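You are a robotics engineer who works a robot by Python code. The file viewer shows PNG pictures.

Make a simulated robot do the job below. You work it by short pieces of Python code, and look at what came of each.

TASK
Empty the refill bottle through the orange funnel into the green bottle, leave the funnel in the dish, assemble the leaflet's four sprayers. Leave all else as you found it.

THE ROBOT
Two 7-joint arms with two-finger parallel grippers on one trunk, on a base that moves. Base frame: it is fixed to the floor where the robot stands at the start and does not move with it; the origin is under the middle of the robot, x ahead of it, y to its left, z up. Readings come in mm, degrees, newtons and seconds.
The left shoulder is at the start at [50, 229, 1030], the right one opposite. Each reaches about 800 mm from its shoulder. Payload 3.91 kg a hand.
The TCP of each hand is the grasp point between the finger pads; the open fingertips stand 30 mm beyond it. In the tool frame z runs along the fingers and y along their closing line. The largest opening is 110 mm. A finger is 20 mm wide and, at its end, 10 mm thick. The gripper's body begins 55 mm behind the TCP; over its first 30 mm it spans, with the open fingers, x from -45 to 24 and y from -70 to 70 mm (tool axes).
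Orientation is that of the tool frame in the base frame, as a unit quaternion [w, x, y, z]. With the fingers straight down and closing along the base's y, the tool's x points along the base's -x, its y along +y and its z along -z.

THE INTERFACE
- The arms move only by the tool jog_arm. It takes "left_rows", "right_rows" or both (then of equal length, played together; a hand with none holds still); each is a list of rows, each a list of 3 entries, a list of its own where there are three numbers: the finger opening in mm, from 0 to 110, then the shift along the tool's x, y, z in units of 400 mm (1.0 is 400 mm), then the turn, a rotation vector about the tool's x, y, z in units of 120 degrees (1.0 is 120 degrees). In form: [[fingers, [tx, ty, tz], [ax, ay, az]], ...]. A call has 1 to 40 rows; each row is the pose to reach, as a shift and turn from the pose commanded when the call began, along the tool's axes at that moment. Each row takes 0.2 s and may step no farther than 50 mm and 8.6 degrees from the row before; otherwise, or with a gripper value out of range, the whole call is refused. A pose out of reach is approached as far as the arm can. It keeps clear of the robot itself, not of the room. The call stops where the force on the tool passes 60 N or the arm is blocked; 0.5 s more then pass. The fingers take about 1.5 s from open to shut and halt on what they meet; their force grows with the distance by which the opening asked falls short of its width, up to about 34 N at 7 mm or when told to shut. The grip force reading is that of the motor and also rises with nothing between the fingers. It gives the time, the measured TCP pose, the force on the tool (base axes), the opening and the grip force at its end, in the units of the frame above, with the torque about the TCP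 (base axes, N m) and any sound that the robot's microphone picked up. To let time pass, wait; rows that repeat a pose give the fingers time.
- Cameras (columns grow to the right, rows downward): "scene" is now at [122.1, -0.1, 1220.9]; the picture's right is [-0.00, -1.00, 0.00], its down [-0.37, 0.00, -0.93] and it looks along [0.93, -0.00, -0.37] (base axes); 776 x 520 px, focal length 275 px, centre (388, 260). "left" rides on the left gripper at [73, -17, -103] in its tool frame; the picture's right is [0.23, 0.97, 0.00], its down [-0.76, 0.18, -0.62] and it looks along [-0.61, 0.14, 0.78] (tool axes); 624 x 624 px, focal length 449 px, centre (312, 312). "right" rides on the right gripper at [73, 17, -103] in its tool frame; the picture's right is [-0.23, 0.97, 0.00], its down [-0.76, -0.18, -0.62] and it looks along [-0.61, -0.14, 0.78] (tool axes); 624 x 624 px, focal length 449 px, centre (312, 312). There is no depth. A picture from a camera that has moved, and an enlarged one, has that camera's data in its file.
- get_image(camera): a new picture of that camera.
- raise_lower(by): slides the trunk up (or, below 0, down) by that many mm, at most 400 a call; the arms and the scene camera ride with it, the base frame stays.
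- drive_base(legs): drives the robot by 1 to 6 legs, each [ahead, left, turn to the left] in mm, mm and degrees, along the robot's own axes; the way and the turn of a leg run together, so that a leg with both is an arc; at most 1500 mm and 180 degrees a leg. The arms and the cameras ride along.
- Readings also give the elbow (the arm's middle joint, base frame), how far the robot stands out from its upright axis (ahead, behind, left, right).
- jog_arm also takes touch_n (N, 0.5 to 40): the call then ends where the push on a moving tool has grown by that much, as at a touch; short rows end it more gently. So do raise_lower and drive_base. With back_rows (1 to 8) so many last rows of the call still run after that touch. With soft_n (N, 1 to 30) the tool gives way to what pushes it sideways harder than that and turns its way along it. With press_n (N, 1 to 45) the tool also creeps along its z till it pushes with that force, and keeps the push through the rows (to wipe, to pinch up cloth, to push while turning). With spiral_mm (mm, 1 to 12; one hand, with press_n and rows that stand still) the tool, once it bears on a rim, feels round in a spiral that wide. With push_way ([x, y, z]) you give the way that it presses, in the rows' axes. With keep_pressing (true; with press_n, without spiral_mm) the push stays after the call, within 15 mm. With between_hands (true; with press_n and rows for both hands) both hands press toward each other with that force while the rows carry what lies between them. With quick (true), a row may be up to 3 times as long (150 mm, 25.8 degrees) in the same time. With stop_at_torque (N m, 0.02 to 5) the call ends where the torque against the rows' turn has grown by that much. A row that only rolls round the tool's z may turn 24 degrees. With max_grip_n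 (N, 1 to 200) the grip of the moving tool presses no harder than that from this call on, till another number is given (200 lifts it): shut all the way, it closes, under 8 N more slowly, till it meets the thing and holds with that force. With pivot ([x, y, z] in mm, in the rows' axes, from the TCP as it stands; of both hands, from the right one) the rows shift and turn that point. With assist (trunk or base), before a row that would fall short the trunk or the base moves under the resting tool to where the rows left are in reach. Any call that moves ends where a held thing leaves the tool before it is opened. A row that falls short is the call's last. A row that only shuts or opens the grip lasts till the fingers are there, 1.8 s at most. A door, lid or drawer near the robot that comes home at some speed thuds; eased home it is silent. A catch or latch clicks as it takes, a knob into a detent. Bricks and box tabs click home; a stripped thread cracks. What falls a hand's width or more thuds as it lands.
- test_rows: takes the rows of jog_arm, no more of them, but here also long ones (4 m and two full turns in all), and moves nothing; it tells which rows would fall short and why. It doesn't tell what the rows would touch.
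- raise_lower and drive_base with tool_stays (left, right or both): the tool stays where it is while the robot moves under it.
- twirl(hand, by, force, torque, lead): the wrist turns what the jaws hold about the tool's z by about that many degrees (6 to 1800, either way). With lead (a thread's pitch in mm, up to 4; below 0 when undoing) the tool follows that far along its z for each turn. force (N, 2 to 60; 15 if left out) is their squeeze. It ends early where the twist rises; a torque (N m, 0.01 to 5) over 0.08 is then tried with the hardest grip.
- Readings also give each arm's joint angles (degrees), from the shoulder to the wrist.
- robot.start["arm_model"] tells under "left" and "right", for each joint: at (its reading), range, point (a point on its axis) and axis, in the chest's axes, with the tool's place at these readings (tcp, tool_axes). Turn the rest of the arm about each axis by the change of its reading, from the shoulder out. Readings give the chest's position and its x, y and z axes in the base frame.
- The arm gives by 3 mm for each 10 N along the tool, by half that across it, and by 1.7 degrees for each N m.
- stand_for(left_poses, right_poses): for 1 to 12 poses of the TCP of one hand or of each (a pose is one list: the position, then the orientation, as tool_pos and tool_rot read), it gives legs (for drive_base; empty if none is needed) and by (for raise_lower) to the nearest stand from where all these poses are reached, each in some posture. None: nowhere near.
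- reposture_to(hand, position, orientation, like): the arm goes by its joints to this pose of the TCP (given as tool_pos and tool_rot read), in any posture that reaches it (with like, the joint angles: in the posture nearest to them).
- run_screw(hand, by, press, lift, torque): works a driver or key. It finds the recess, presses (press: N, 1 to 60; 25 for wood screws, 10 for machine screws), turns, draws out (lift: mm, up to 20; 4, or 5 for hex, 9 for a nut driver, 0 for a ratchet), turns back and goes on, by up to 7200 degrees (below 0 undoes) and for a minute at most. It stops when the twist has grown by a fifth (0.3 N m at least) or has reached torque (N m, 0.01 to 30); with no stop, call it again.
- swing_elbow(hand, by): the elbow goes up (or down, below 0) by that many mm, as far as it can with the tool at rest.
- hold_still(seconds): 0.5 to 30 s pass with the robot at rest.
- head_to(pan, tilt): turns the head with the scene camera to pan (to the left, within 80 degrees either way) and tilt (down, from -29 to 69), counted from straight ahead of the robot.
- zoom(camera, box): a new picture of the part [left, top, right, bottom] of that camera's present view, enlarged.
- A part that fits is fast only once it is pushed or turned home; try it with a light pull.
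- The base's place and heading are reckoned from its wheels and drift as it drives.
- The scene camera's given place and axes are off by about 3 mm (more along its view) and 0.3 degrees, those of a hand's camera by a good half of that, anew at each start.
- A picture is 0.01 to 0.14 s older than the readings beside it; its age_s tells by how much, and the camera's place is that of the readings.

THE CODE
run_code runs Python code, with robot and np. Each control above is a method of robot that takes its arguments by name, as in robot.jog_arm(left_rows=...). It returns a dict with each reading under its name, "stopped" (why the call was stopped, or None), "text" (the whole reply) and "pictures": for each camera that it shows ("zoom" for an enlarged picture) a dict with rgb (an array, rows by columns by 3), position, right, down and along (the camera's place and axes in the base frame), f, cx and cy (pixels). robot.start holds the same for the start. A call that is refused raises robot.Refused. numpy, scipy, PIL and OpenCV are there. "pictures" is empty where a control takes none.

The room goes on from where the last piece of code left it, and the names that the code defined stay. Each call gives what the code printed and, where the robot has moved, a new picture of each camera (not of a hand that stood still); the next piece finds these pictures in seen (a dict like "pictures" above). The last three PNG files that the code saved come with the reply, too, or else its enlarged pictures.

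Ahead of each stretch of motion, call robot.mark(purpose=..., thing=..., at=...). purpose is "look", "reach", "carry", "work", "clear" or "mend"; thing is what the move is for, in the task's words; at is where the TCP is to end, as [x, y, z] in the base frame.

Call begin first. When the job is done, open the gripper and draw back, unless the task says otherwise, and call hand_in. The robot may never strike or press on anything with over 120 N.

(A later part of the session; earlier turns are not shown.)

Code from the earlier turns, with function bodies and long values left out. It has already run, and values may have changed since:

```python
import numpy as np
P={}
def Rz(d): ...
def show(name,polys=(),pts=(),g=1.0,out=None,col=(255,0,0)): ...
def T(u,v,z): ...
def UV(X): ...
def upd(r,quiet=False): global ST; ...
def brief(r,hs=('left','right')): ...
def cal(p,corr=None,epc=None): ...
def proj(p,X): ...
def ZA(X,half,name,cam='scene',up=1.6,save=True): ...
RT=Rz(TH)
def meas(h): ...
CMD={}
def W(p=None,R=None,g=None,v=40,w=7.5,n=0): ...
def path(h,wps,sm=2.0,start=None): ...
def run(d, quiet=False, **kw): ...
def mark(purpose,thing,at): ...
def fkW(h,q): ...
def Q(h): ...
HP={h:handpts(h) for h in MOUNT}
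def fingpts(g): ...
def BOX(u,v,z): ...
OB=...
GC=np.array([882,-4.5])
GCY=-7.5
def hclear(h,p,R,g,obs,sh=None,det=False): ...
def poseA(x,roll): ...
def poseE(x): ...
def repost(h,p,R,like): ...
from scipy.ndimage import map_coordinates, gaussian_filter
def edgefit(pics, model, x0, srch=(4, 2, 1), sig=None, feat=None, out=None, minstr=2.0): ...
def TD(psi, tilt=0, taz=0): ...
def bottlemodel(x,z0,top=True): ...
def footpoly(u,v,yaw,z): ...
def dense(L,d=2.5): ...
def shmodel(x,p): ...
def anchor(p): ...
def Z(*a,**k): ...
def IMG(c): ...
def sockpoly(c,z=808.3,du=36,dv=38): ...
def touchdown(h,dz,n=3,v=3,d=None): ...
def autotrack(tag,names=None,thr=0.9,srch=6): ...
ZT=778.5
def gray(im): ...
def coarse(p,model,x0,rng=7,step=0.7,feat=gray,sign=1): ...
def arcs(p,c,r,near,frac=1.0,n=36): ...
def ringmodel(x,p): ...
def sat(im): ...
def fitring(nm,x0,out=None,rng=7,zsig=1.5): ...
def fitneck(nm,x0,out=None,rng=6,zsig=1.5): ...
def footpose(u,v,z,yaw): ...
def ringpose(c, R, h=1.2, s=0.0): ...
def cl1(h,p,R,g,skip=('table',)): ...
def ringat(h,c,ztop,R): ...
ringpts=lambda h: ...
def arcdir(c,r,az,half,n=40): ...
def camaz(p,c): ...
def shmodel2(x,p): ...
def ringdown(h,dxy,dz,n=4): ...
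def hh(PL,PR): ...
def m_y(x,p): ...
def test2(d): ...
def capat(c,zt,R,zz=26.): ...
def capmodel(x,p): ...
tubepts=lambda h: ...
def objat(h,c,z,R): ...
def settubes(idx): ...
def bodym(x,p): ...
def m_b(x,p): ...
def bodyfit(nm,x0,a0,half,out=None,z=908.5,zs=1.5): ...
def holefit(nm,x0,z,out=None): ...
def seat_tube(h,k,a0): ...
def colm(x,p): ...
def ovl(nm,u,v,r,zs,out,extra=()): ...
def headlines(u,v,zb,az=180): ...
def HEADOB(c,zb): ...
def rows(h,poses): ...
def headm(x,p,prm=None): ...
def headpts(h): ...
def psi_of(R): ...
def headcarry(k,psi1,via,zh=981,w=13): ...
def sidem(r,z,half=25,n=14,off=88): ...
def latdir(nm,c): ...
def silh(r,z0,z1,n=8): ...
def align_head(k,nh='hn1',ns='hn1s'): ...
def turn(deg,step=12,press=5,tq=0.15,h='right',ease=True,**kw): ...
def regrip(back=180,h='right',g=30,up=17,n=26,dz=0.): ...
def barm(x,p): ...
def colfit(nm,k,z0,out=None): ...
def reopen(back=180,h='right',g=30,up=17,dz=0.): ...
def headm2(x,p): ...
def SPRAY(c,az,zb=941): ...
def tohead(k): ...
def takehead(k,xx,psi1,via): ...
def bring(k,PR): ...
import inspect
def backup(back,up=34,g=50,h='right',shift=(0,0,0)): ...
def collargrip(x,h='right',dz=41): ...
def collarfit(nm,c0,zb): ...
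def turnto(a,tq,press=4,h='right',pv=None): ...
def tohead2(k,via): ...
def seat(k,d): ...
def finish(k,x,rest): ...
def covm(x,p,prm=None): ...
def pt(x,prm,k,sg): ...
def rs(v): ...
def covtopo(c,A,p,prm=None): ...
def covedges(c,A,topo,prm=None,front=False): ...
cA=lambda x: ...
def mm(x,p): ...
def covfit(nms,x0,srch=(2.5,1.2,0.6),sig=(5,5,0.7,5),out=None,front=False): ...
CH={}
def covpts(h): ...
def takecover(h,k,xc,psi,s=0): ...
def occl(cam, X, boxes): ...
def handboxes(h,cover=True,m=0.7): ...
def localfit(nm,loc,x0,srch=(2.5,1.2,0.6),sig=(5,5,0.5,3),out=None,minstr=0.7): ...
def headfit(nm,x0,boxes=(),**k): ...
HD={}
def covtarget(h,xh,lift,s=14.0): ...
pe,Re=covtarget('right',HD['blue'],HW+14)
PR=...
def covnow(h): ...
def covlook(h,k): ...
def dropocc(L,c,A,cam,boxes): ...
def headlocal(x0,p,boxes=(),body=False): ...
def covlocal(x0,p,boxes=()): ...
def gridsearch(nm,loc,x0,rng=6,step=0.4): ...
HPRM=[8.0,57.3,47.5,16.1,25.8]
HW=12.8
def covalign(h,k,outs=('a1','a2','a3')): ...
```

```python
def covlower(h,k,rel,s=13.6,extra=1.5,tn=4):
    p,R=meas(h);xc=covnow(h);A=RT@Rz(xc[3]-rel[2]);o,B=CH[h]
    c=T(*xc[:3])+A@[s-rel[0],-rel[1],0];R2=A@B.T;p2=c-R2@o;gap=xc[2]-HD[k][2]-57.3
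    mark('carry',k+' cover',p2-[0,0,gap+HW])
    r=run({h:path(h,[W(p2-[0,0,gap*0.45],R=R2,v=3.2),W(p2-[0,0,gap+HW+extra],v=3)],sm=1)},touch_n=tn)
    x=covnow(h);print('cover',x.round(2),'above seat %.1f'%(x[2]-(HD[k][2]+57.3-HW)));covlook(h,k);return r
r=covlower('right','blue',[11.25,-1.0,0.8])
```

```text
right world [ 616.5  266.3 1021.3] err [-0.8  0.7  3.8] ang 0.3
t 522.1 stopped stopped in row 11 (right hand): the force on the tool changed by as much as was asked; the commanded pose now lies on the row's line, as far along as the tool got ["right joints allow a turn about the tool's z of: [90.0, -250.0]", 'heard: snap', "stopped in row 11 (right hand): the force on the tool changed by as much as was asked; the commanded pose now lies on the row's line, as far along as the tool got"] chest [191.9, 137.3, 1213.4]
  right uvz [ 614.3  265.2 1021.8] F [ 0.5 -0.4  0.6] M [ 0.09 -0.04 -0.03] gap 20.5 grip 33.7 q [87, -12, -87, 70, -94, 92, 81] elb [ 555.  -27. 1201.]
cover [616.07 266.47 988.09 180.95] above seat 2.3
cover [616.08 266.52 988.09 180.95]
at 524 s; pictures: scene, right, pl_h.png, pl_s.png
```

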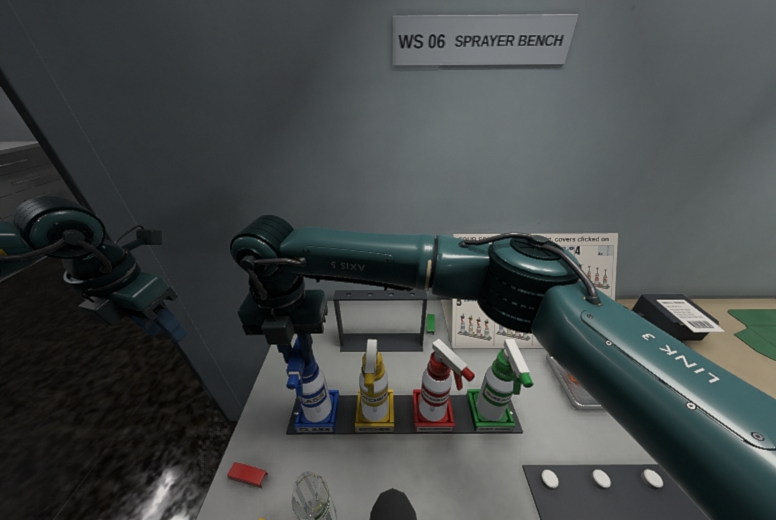

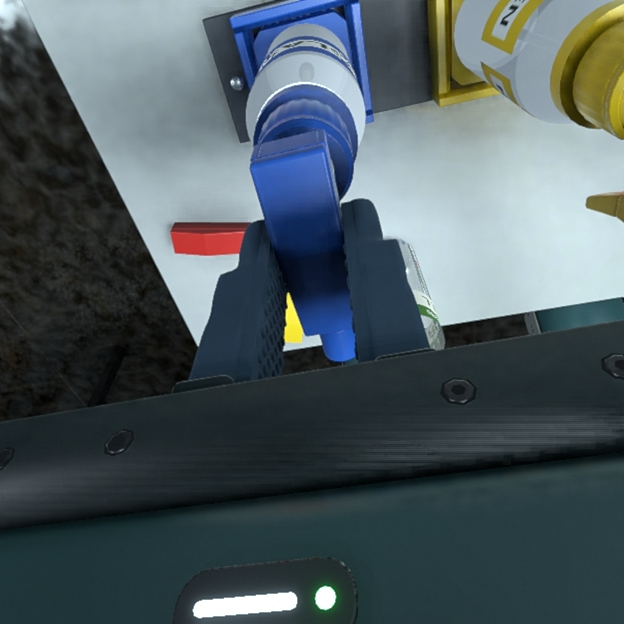

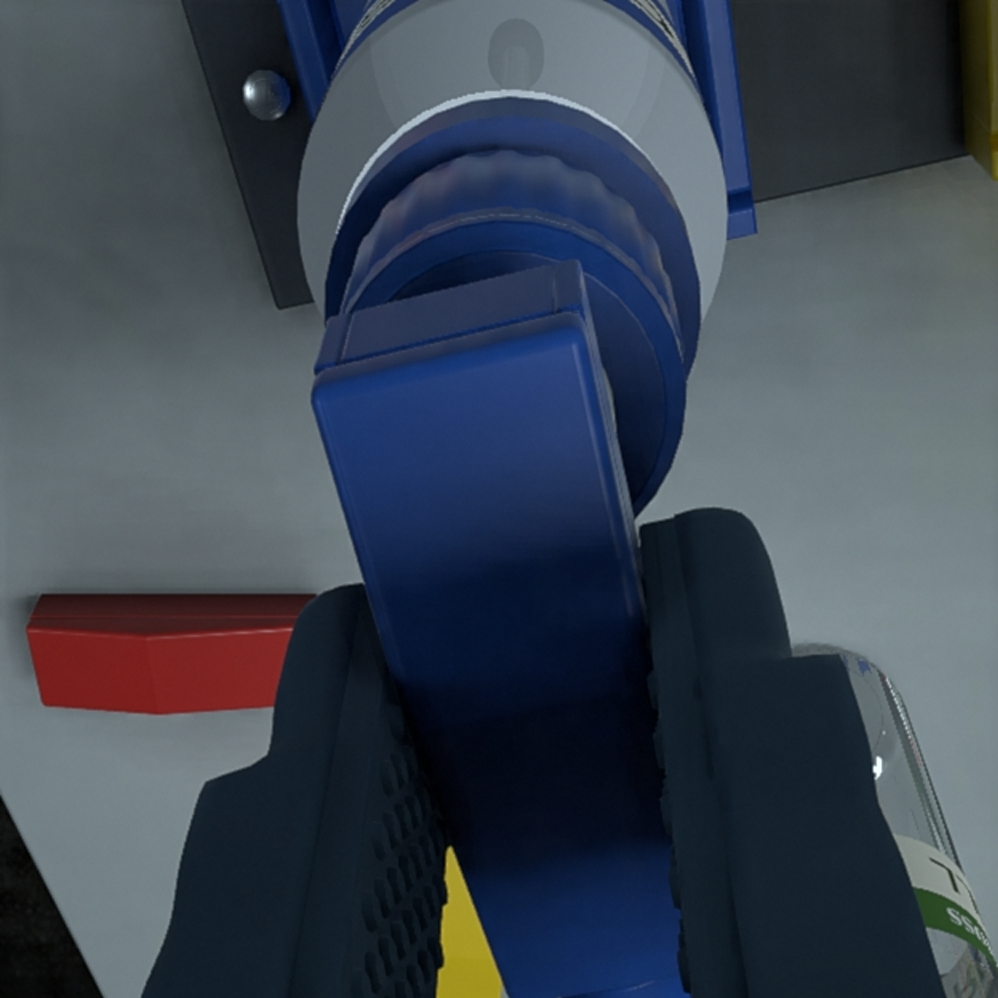

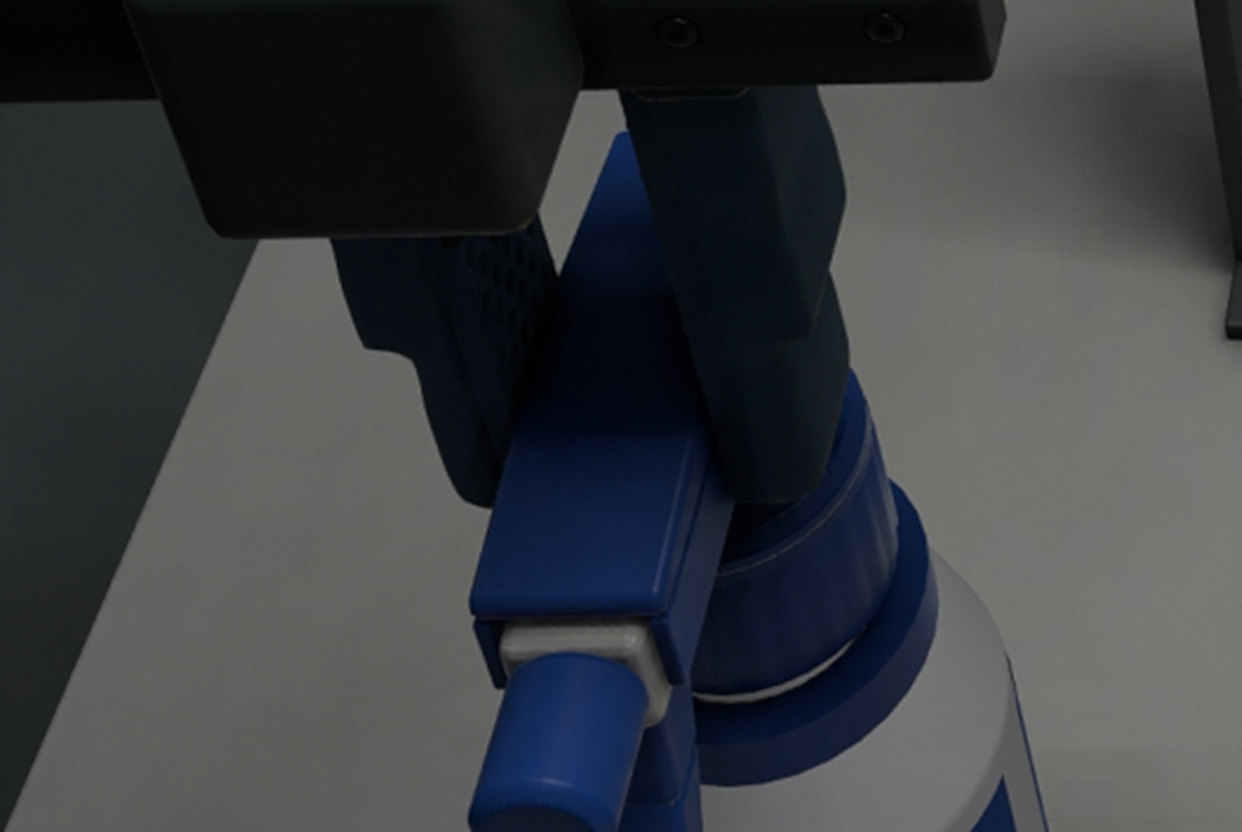

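```python
def covpress(h,k,n=15,rows_=4):
    mark('work',k+' cover',CMD[h][0]-[0,0,2])
    r=run({h:[(CMD[h][0],CMD[h][1],0)]*rows_},press_n=n)
    x=covnow(h);print('cover',x.round(2),'above seat %.1f'%(x[2]-(HD[k][2]+57.3-HW)));return r
r=covpress('right','blue');covlook('right','blue');print(r['text'][-700:])
```

```text
right world [ 615.7  266.5 1021.2] err [-0.7  0.2 -0.1] ang 0.4
t 525.2 stopped None ["right joints allow a turn about the tool's z of: [90.0, -250.0]"] chest [190.7, 136.8, 1213.6]
  right uvz [ 614.1  265.3 1021.6] F [-0.4 -0.5 13.9] M [-0.03 -0.04 -0.02] gap 20.5 grip 34.3 q [87, -12, -87, 70, -94, 92, 81] elb [ 554.  -28. 1204.]
cover [615.43 266.75 987.96 180.72] above seat 2.2
cover [615.44 266.8  987.96 180.72]
9, 1234.7]
right_tool_pos: [580.5, 332.5, 1021.6]
right_tool_rot: [0.0, 0.998, 0.064, 0.0]
right_contact_force: [-0.3, -0.5, 13.9]
right_mean force: [0.08, -0.95, 12.82]
right_torque: [-0.03, -0.04, -0.02]
right_finger_gap: 20.5
right_grip_force: 34.3
right_joint angles: [87.3, -12.5, -87.3, 69.6, -93.6, 92.3, 80.9]
right_elbow: [553.6, 33.9, 1203.5]
right joints allow a turn about the tool's z of: [90.0, -250.0]
trunk travel left (down, up): [-434.0, 69.0]
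robot x, y, heading: [193.2, 136.4, 6.5]
stands out: [515.0, 295.0, 588.0, 295.0]
chest position: [190.7, 136.8, 1213.6]
chest axes: [[0.9937, 0.1125, 0.001], [-0.1125, 0.9937, 0.0005], [-0.0009, -0.0006, 1.0]]
head pan, tilt: [0.0, 33.9]
at 528 s; pictures: scene, pl_h.png, pl_s.png
```

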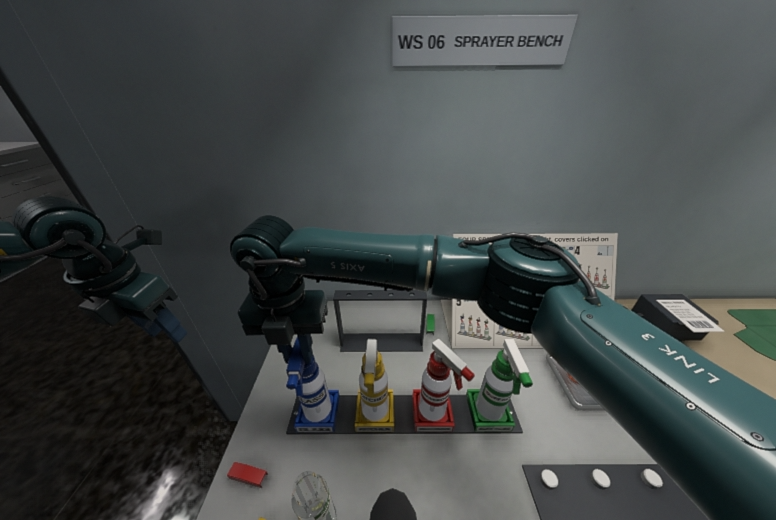

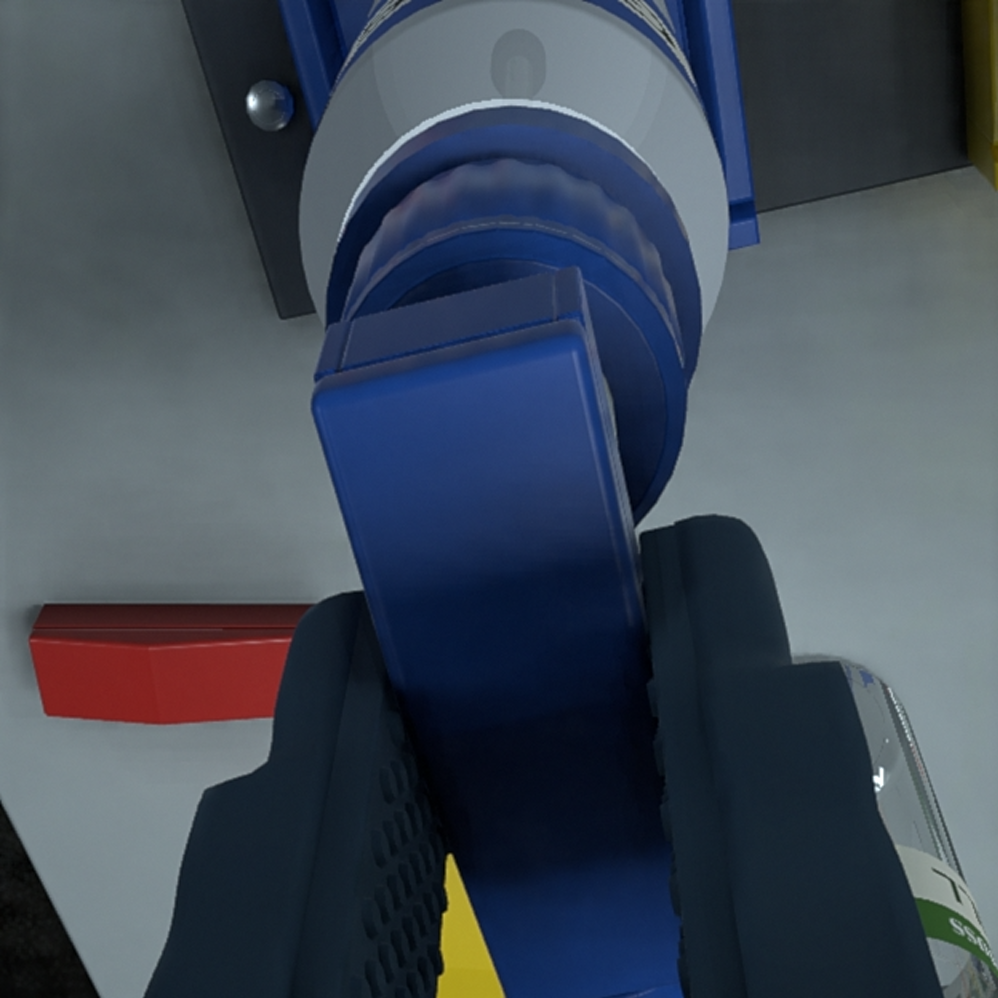

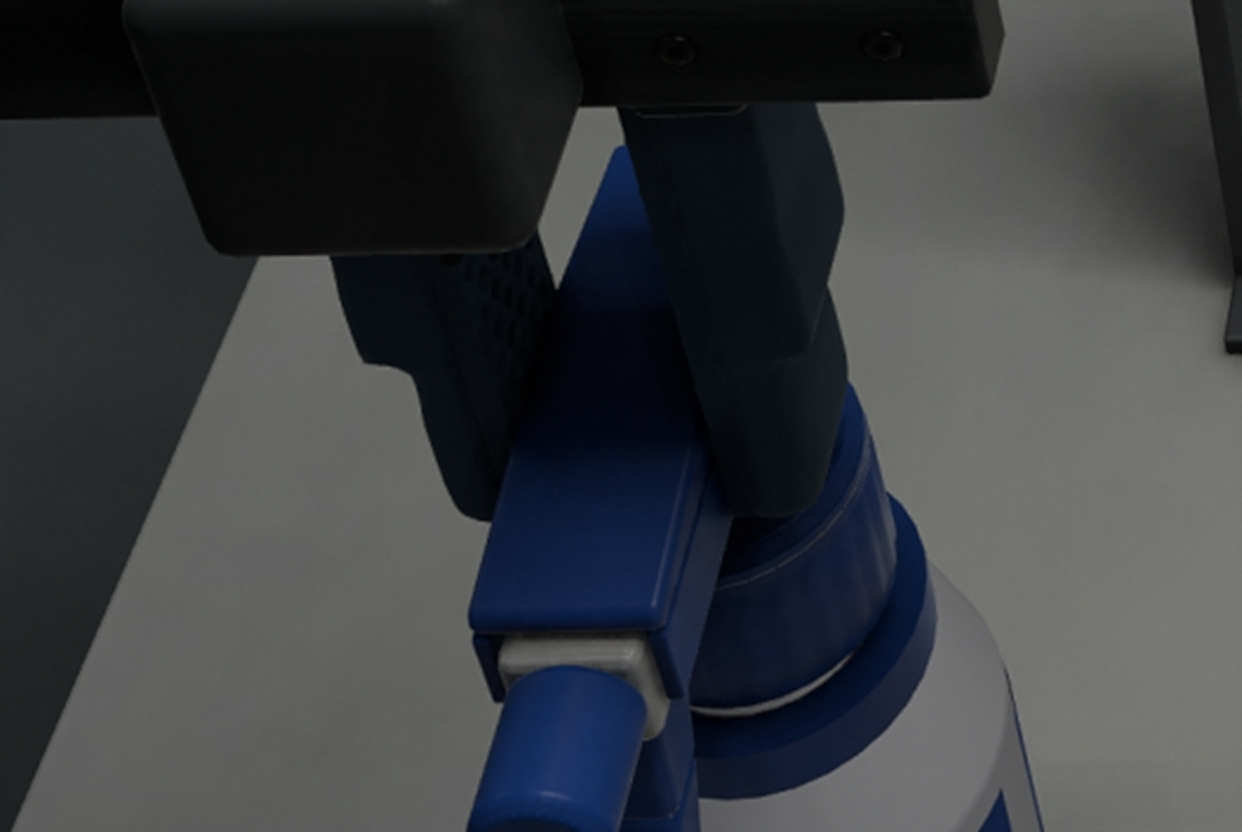

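```python
ZA(T(633,266,830),60,'pull0','scene')
mark('work','blue cover',CMD['right'][0]+[0,0,3])
r=robot.jog_arm(right_rows=[[0,[0,0,-4/400],[0,0,0]],[0,[0,0,-7/400],[0,0,0]]]);upd(r,True);CMD['right']=meas('right');brief(r,['right'])
print(covnow('right').round(2));ZA(T(633,266,830),60,'pull1','scene');covlook('right','blue')
```

```text
t 530.6 stopped None ["right joints allow a turn about the tool's z of: [90.0, -250.0]"] chest [190.9, 136.2, 1213.9]
  right uvz [ 614.2  265.5 1021.8] F [ 0.5  0.8 -0.3] M [ 0.03 -0.   -0.02] gap 20.5 grip 34.0 q [87, -12, -87, 70, -93, 92, 81] elb [ 554.  -28. 1204.]
[616.62 266.07 988.54 181.07]
cover [616.57 266.08 988.54 181.07]
at 534 s; pictures: scene, pull1.png, pl_h.png, pl_s.png
```

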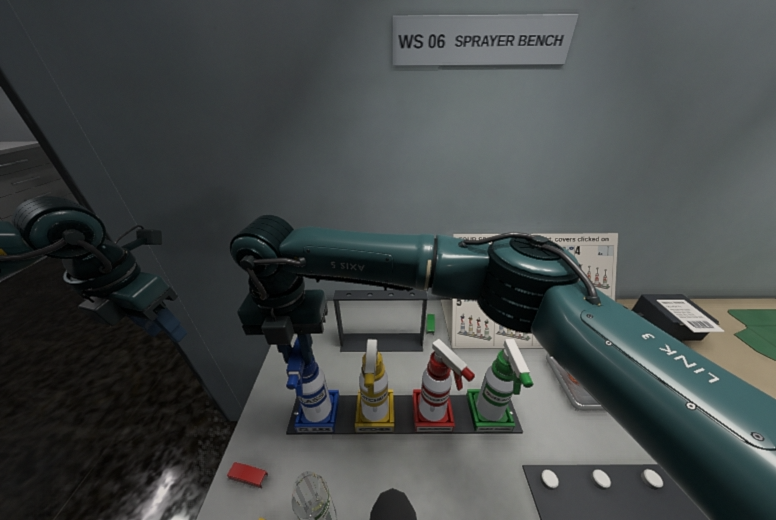

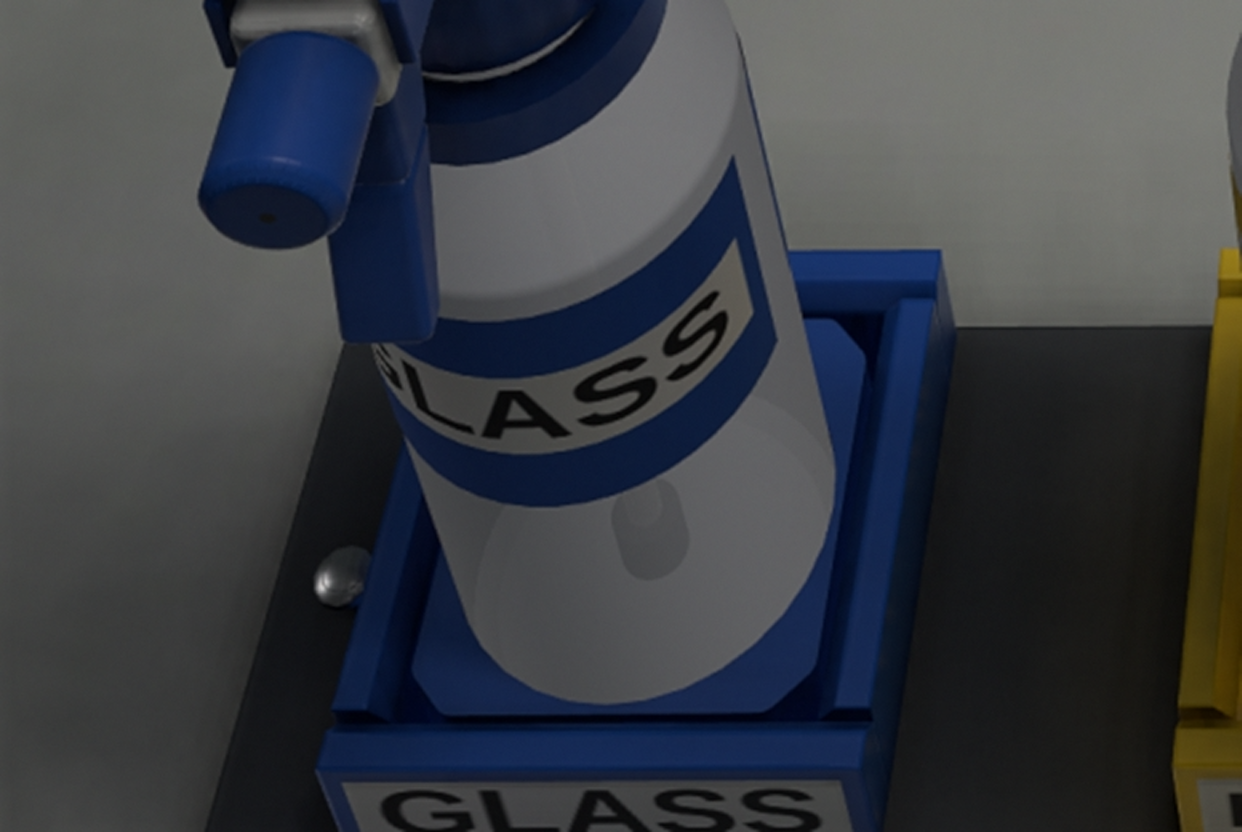

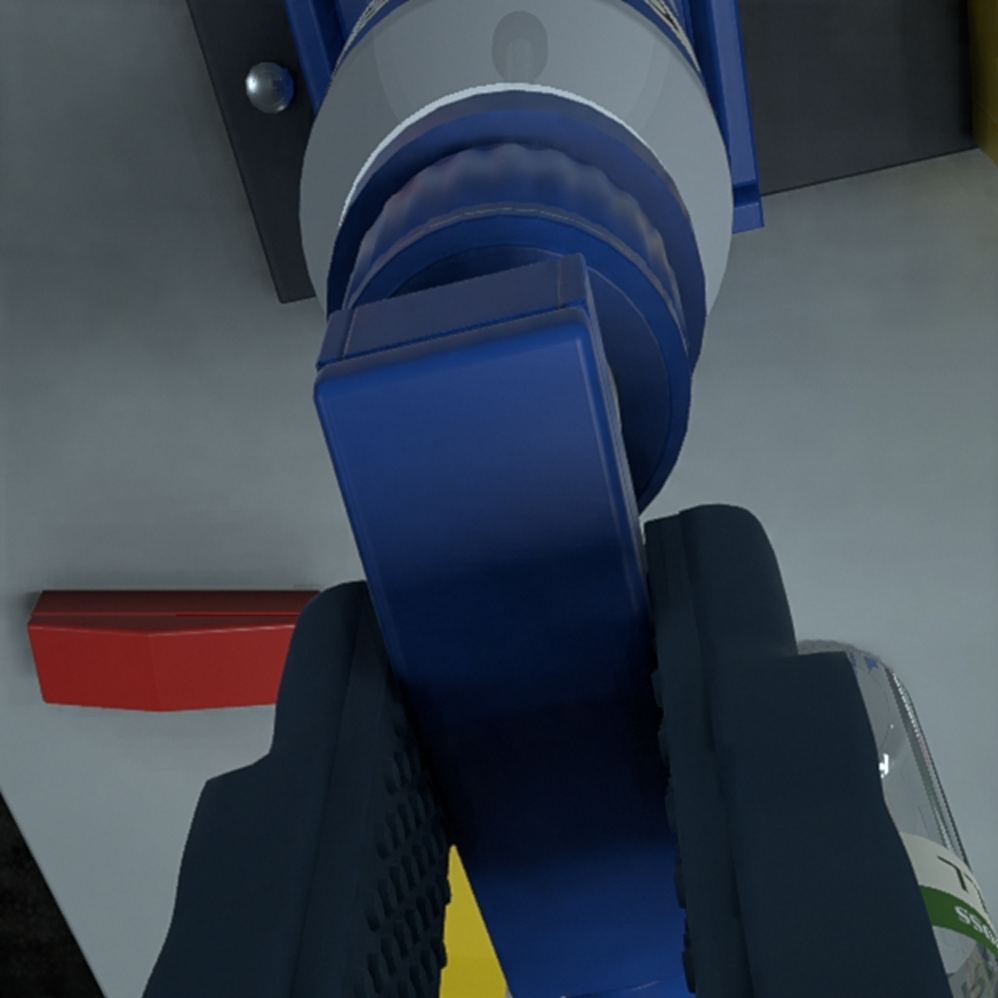

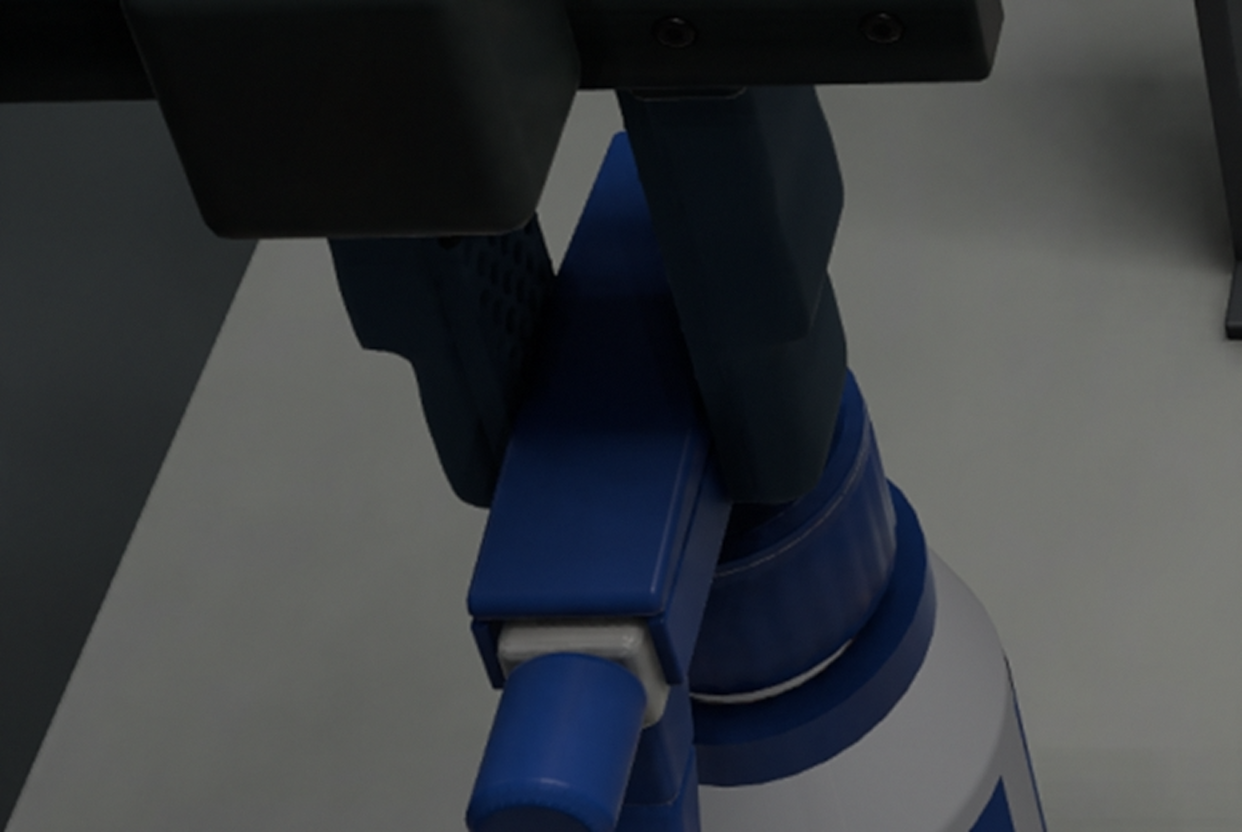

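```python
r=robot.jog_arm(right_rows=[[0,[0,0,-4/400],[0,0,0]]]);upd(r,True);CMD['right']=meas('right');brief(r,['right'])
print(covnow('right').round(2));ZA(T(633,266,830),60,'pull2','scene');c,A=cA(HD['blue']);ZA(c+A@[22,0,62],48,'pl_s','scene')
```

```text
t 536.5 stopped None ["right joints allow a turn about the tool's z of: [90.0, -250.0]"] chest [191.0, 136.2, 1214.1]
  right uvz [ 614.9  266.2 1026.1] F [-0.3 -0.3 -1.5] M [-0.   -0.02  0.  ] gap 20.5 grip 34.5 q [88, -13, -87, 70, -93, 93, 81] elb [ 555.  -26. 1202.]
[616.44 266.84 992.26 181.07]
at 538 s; pictures: scene, right, pull2.png, pl_s.png
```

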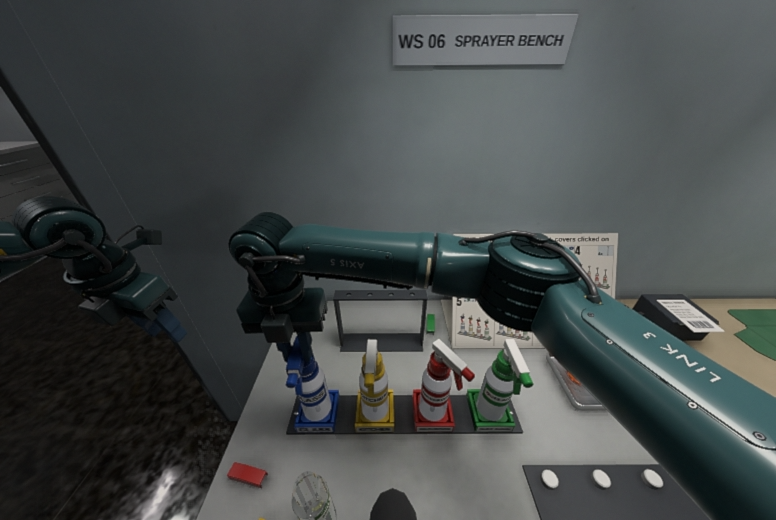

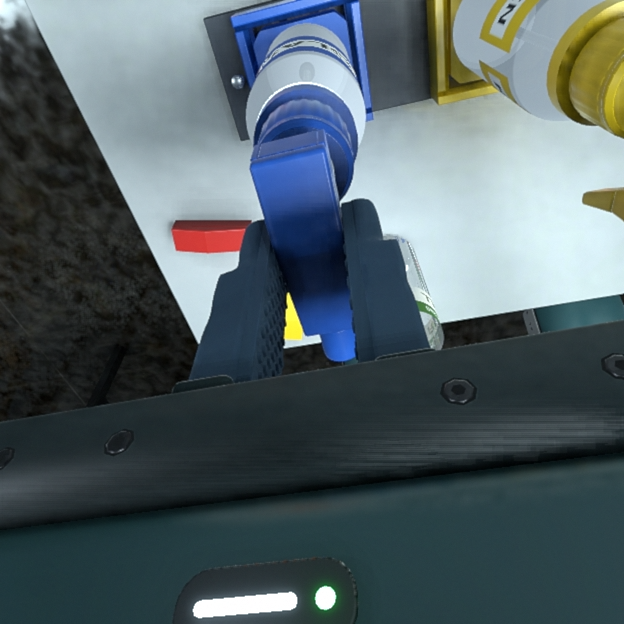

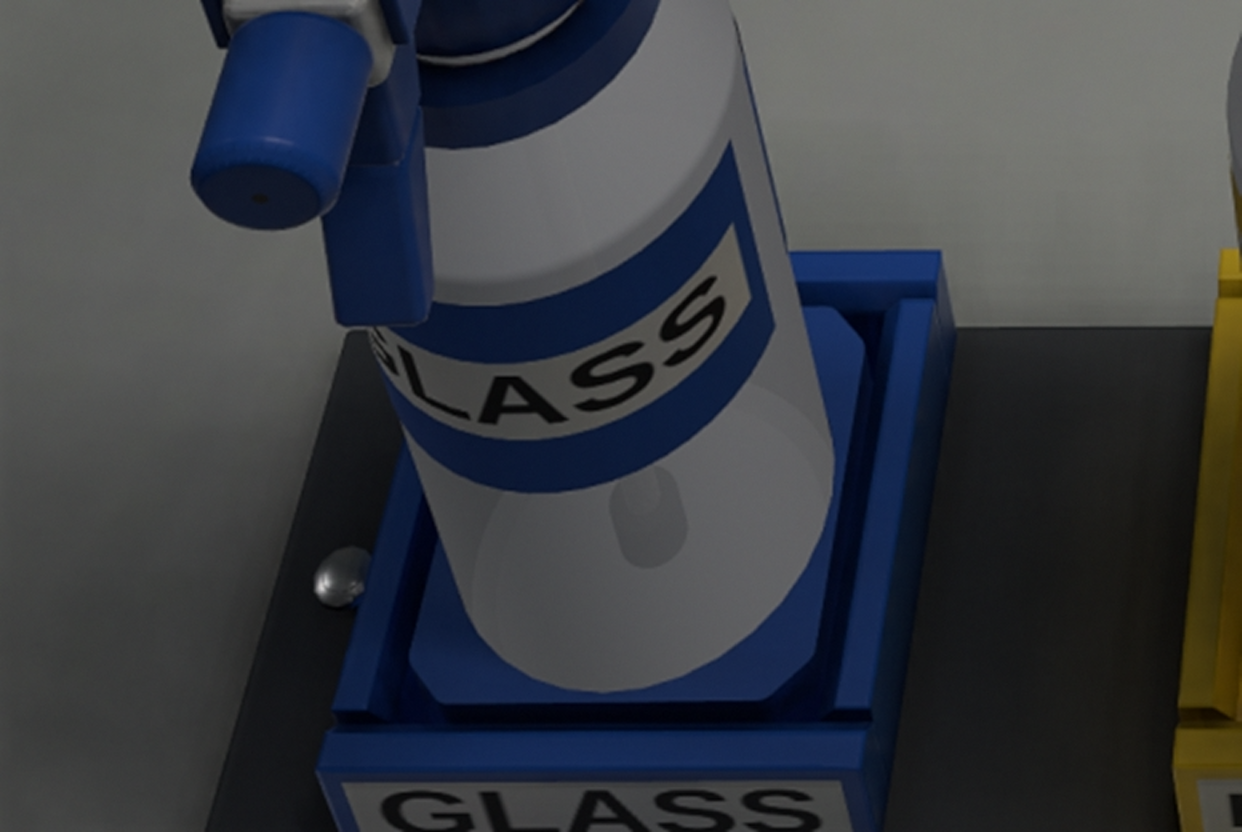

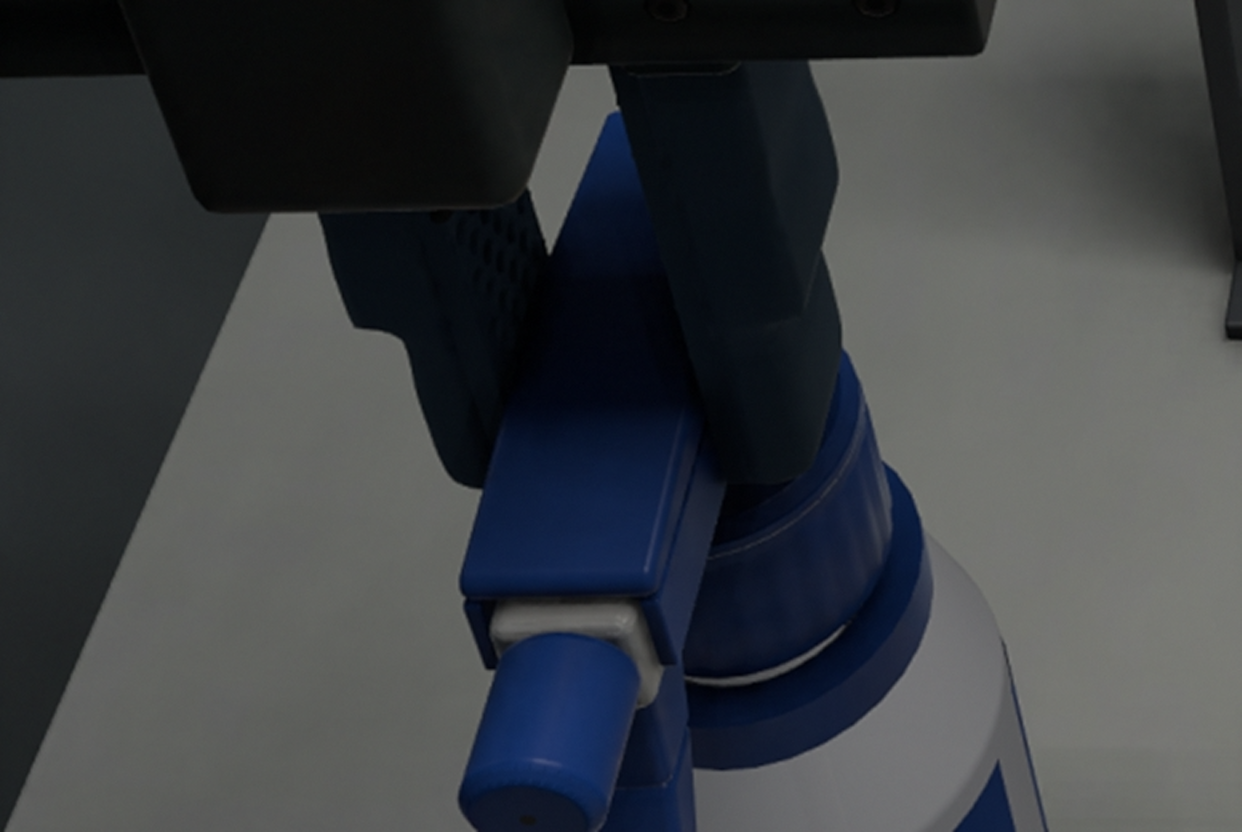

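```python
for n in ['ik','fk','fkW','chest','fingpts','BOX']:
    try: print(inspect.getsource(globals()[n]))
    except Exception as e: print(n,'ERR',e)
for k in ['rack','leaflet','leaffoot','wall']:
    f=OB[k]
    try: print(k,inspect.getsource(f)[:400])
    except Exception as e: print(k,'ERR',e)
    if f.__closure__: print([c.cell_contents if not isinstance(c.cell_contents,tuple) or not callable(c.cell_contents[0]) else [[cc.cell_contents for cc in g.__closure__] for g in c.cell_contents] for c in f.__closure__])
H=HP['right'];print(H.shape)
for z in range(-240,-40,15):
    m=(H[:,2]>=z)&(H[:,2]<z+15)
    if m.any(): print(z,H[m,:2].min(0).round(0),H[m,:2].max(0).round(0))
print(GC,GCY,fkW('right',Q('right'))[2]@RT)
show('gc_r1',[],out='t1');ZA(T(882,-4.5,830),110,'gap_s','scene')
```

```text
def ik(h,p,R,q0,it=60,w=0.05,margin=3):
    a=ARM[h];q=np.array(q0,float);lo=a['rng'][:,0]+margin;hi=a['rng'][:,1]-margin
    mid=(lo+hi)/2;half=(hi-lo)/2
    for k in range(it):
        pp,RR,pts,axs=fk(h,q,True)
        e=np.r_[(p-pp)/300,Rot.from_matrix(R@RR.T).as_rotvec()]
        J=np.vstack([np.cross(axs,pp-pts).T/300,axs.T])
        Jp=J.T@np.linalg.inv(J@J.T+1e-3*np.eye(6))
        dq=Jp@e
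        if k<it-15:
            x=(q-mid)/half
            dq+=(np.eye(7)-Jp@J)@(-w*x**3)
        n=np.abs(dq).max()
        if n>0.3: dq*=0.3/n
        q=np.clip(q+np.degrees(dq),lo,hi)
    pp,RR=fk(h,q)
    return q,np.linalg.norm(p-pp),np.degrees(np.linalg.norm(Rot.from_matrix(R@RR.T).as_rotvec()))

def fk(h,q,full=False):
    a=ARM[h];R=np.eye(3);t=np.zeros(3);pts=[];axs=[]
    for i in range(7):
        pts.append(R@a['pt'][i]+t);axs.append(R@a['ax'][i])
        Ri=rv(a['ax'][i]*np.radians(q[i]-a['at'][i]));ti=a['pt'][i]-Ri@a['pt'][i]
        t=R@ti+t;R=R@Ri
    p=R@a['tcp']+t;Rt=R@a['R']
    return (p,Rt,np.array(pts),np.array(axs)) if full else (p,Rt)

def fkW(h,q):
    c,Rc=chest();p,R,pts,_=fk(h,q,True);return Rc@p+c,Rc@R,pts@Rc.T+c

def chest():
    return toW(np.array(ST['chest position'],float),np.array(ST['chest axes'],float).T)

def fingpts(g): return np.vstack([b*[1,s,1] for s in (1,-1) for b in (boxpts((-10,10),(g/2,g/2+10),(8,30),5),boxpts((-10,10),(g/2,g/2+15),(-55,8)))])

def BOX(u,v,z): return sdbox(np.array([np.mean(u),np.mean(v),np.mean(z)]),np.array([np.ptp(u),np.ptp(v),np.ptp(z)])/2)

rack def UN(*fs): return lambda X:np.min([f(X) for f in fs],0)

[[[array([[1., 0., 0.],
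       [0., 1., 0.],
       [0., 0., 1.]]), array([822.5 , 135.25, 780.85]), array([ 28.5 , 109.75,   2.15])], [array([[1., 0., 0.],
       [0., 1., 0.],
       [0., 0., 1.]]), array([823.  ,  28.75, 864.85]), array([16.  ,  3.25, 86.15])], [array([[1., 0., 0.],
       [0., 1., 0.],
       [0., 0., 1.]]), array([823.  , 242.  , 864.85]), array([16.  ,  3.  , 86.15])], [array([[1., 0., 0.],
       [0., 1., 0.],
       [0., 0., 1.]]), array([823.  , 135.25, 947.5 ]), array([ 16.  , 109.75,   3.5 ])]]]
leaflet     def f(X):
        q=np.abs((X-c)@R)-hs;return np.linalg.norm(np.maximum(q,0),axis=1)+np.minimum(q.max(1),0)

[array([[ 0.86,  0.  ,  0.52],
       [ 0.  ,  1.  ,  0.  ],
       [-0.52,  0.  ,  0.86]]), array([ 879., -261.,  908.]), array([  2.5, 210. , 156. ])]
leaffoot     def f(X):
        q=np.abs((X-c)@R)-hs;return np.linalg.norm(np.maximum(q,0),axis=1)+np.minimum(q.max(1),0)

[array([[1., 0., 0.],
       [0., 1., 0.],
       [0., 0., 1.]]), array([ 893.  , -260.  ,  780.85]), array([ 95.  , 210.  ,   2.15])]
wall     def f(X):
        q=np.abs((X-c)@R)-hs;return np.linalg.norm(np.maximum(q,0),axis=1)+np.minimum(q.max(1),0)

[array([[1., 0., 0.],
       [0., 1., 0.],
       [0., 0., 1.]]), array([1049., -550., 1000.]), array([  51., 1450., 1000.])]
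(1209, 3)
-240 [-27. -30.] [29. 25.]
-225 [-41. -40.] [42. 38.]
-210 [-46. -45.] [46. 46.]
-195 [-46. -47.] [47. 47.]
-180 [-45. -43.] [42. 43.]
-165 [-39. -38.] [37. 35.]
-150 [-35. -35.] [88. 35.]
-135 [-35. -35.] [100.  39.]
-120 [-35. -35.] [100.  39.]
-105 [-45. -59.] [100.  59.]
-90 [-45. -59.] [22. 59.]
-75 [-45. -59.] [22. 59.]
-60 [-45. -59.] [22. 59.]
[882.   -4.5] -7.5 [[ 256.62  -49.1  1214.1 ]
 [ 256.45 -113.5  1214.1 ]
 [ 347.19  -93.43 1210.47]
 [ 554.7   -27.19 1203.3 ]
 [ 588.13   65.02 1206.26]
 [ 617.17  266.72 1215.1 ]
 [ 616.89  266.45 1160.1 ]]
at 540 s; pictures: t1.png, gap_s.png
```

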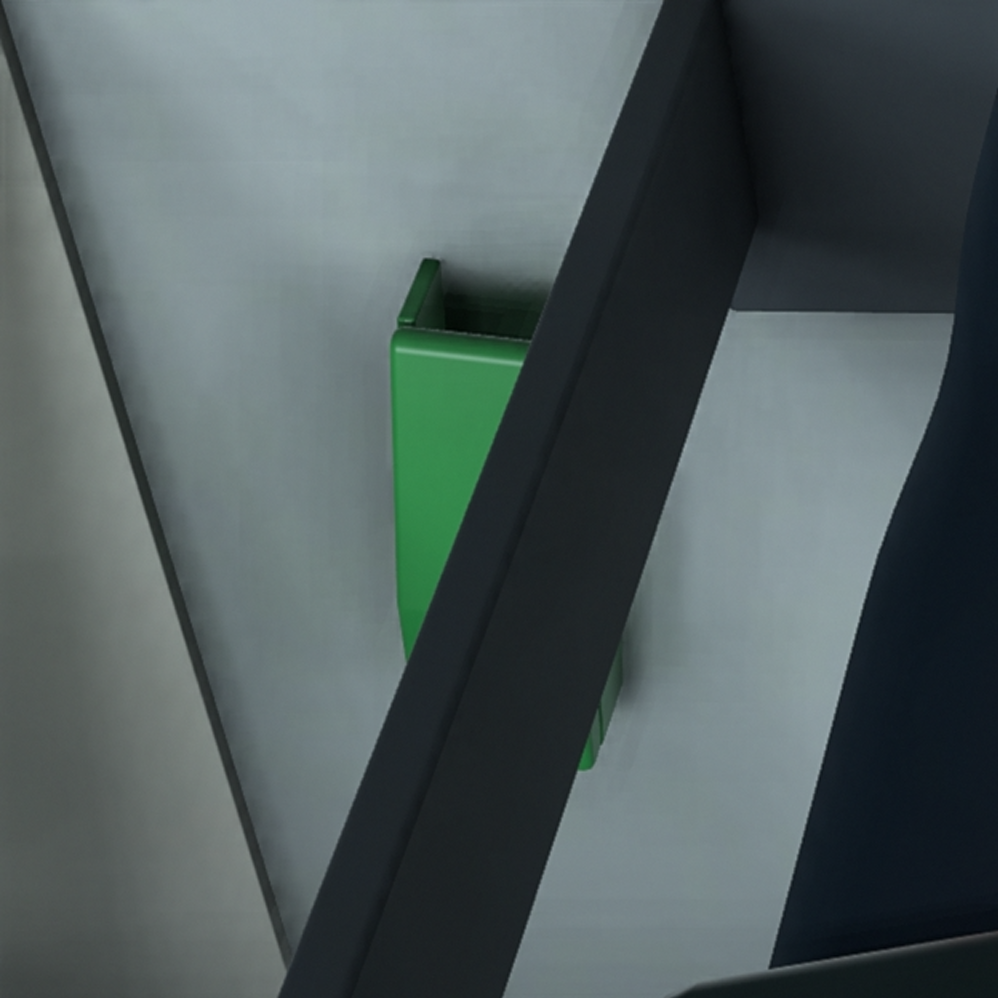

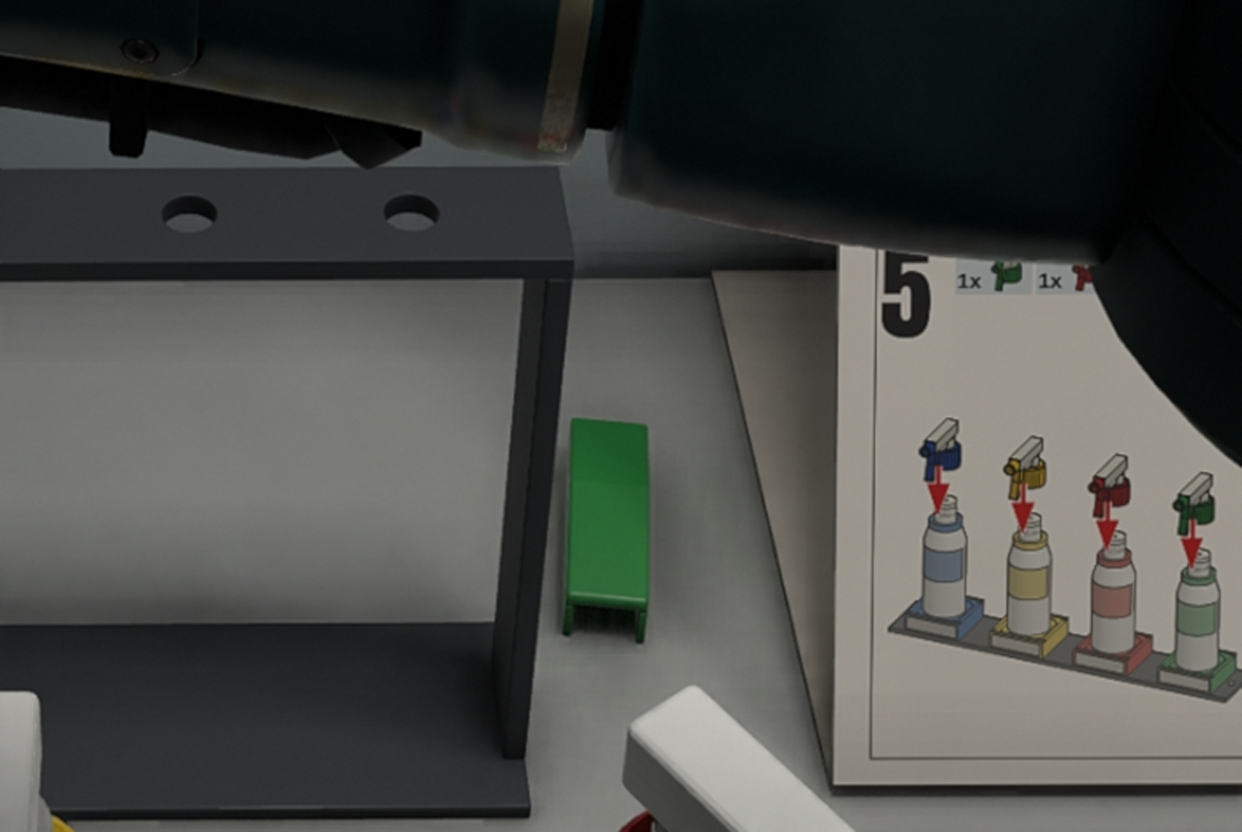

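```python
from scipy.optimize import differential_evolution
import time
xg=covfit(['gap_s'],[882,-4.5,ZT,172.5],sig=(5,5,0.01,3));print(xg)
def SPRAYC(c,az):
    f=SPRAY(c,az);a=np.radians(az);A=np.array([[np.cos(a),np.sin(a),0],[-np.sin(a),np.cos(a),0],[0,0,1.]]);b=BOX((-19,47),(-11,11),(987,1009))
    return lambda X: np.minimum(f(X),b((X-[c[0],c[1],0])@A.T))
OBG={k:OB[k] for k in ('rack','leaflet','leaffoot','wall','green','refill','funnel')}
for k in ('red','yellow','blue'): OBG[k]=SPRAYC(HD[k][:2],HD[k][3])
gu=np.arange(380,1060,3.);gv=np.arange(-330,400,3.);gz=np.arange(776,1200,3.)
G=np.stack(np.meshgrid(gu,gv,gz,indexing='ij'),-1).reshape(-1,3)
t0=time.time();SD=np.full(len(G),1e3,np.float32)
for i in range(0,len(G),500000):
    SD[i:i+500000]=np.min([f(G[i:i+500000]) for f in OBG.values()],0)
SD=SD.reshape(len(gu),len(gv),len(gz));del G;print(time.time()-t0)
def sdf(X): return map_coordinates(SD,((X-[gu[0],gv[0],gz[0]])/3).T,order=1,mode='nearest')
def armclear(S,Wp,sw=None):
    dv=Wp-S;dd=np.linalg.norm(dv);n=dv/dd;dd=min(dd,605);a=(310**2-300**2+dd**2)/(2*dd);rr=np.sqrt(max(310**2-a*a,1))
    up=np.array([0,0,1.])-n*n[2];up/=np.linalg.norm(up);sd=np.cross(n,up);o=[]
    for s in ([sw] if sw is not None else (-30,0,30)):
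        E=S+n*a+rr*(up*np.cos(np.radians(s))+sd*np.sin(np.radians(s)));t=np.linspace(0,1,14)[:,None]
        o.append(min((sdf(E+(Wp-E)*t)-(62-17*np.minimum(1,t[:,0]*2.5))).min(),(sdf(S+(E-S)*t)-66).min()))
    return max(o)
def handclear(h,p,R,g): 
    return min(sdf(HP[h]@R.T+p).min(),sdf(fingpts(g)@R.T+p).min())
def scoreA(x,h,roll,S):
    p,R,g=poseA(x[:5],roll);Wp=p-190*R[:,2];S=np.r_[S[:2],x[5]]
    return min(handclear(h,p,R,g),armclear(S,Wp)-10)-max(0,np.linalg.norm(Wp-S)-592)*0.5
for h,S in (('right',np.array([257,-114.])),('left',np.array([257,344.])),('right',np.array([280,-150.])),('right',np.array([280,-20.]))):
    for roll in (0,180):
        r_=differential_evolution(lambda x:-scoreA(x,h,roll,S),[(35,100),(-14,14),(-40,40),(-24,22),(-25,25),(1020,1280)],popsize=14,maxiter=45,seed=1,polish=False,tol=0)
        p,R,g=poseA(r_.x[:5],roll);print(h,S,roll,r_.x.round(0),'score %.1f hand %.1f'%(-r_.fun,handclear(h,p,R,g)),'wrist',(p-190*R[:,2]).round(0),round(time.time()-t0))
```

```text
fit [881.34  -4.53 778.5  172.21] n 57 inl 0.79
[881.34  -4.53 778.5  172.21]
53.36010026931763
right [ 257. -114.] 0 [  78.   -7.  -18.  -14.   -5. 1115.] score 0.1 hand 0.1 wrist [ 819.  -11. 1000.] 64
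right [ 257. -114.] 180 [  51.   -1.    8.   -6.   19. 1170.] score 0.2 hand 0.2 wrist [743.  11. 958.] 74
left [257. 344.] 0 [  62.   14.   17.  -24.   24. 1118.] score -3.4 hand -2.0 wrist [752.  51. 986.] 85
left [257. 344.] 180 [  61.   14.   16.  -24.   23. 1121.] score -3.5 hand -2.6 wrist [752.  50. 985.] 95
right [ 280. -150.] 0 [  86.   -7.  -20.  -23.   -1. 1085.] score 0.3 hand 0.3 wrist [ 834.  -20. 1003.] 103
right [ 280. -150.] 180 [  77.   -4.    6.   11.   -1. 1113.] score -0.1 hand -0.1 wrist [845. -21. 998.] 111
right [280. -20.] 0 [  87.  -10.  -21.  -24.    3. 1201.] score 0.9 hand 0.9 wrist [ 832.  -23. 1003.] 119
right [280. -20.] 180 [  80.    2.   35.   22.   24. 1062.] score 5.5 hand 6.2 wrist [ 868.    7. 1001.] 128
at 540 s; pictures: none, as the robot has not moved
```

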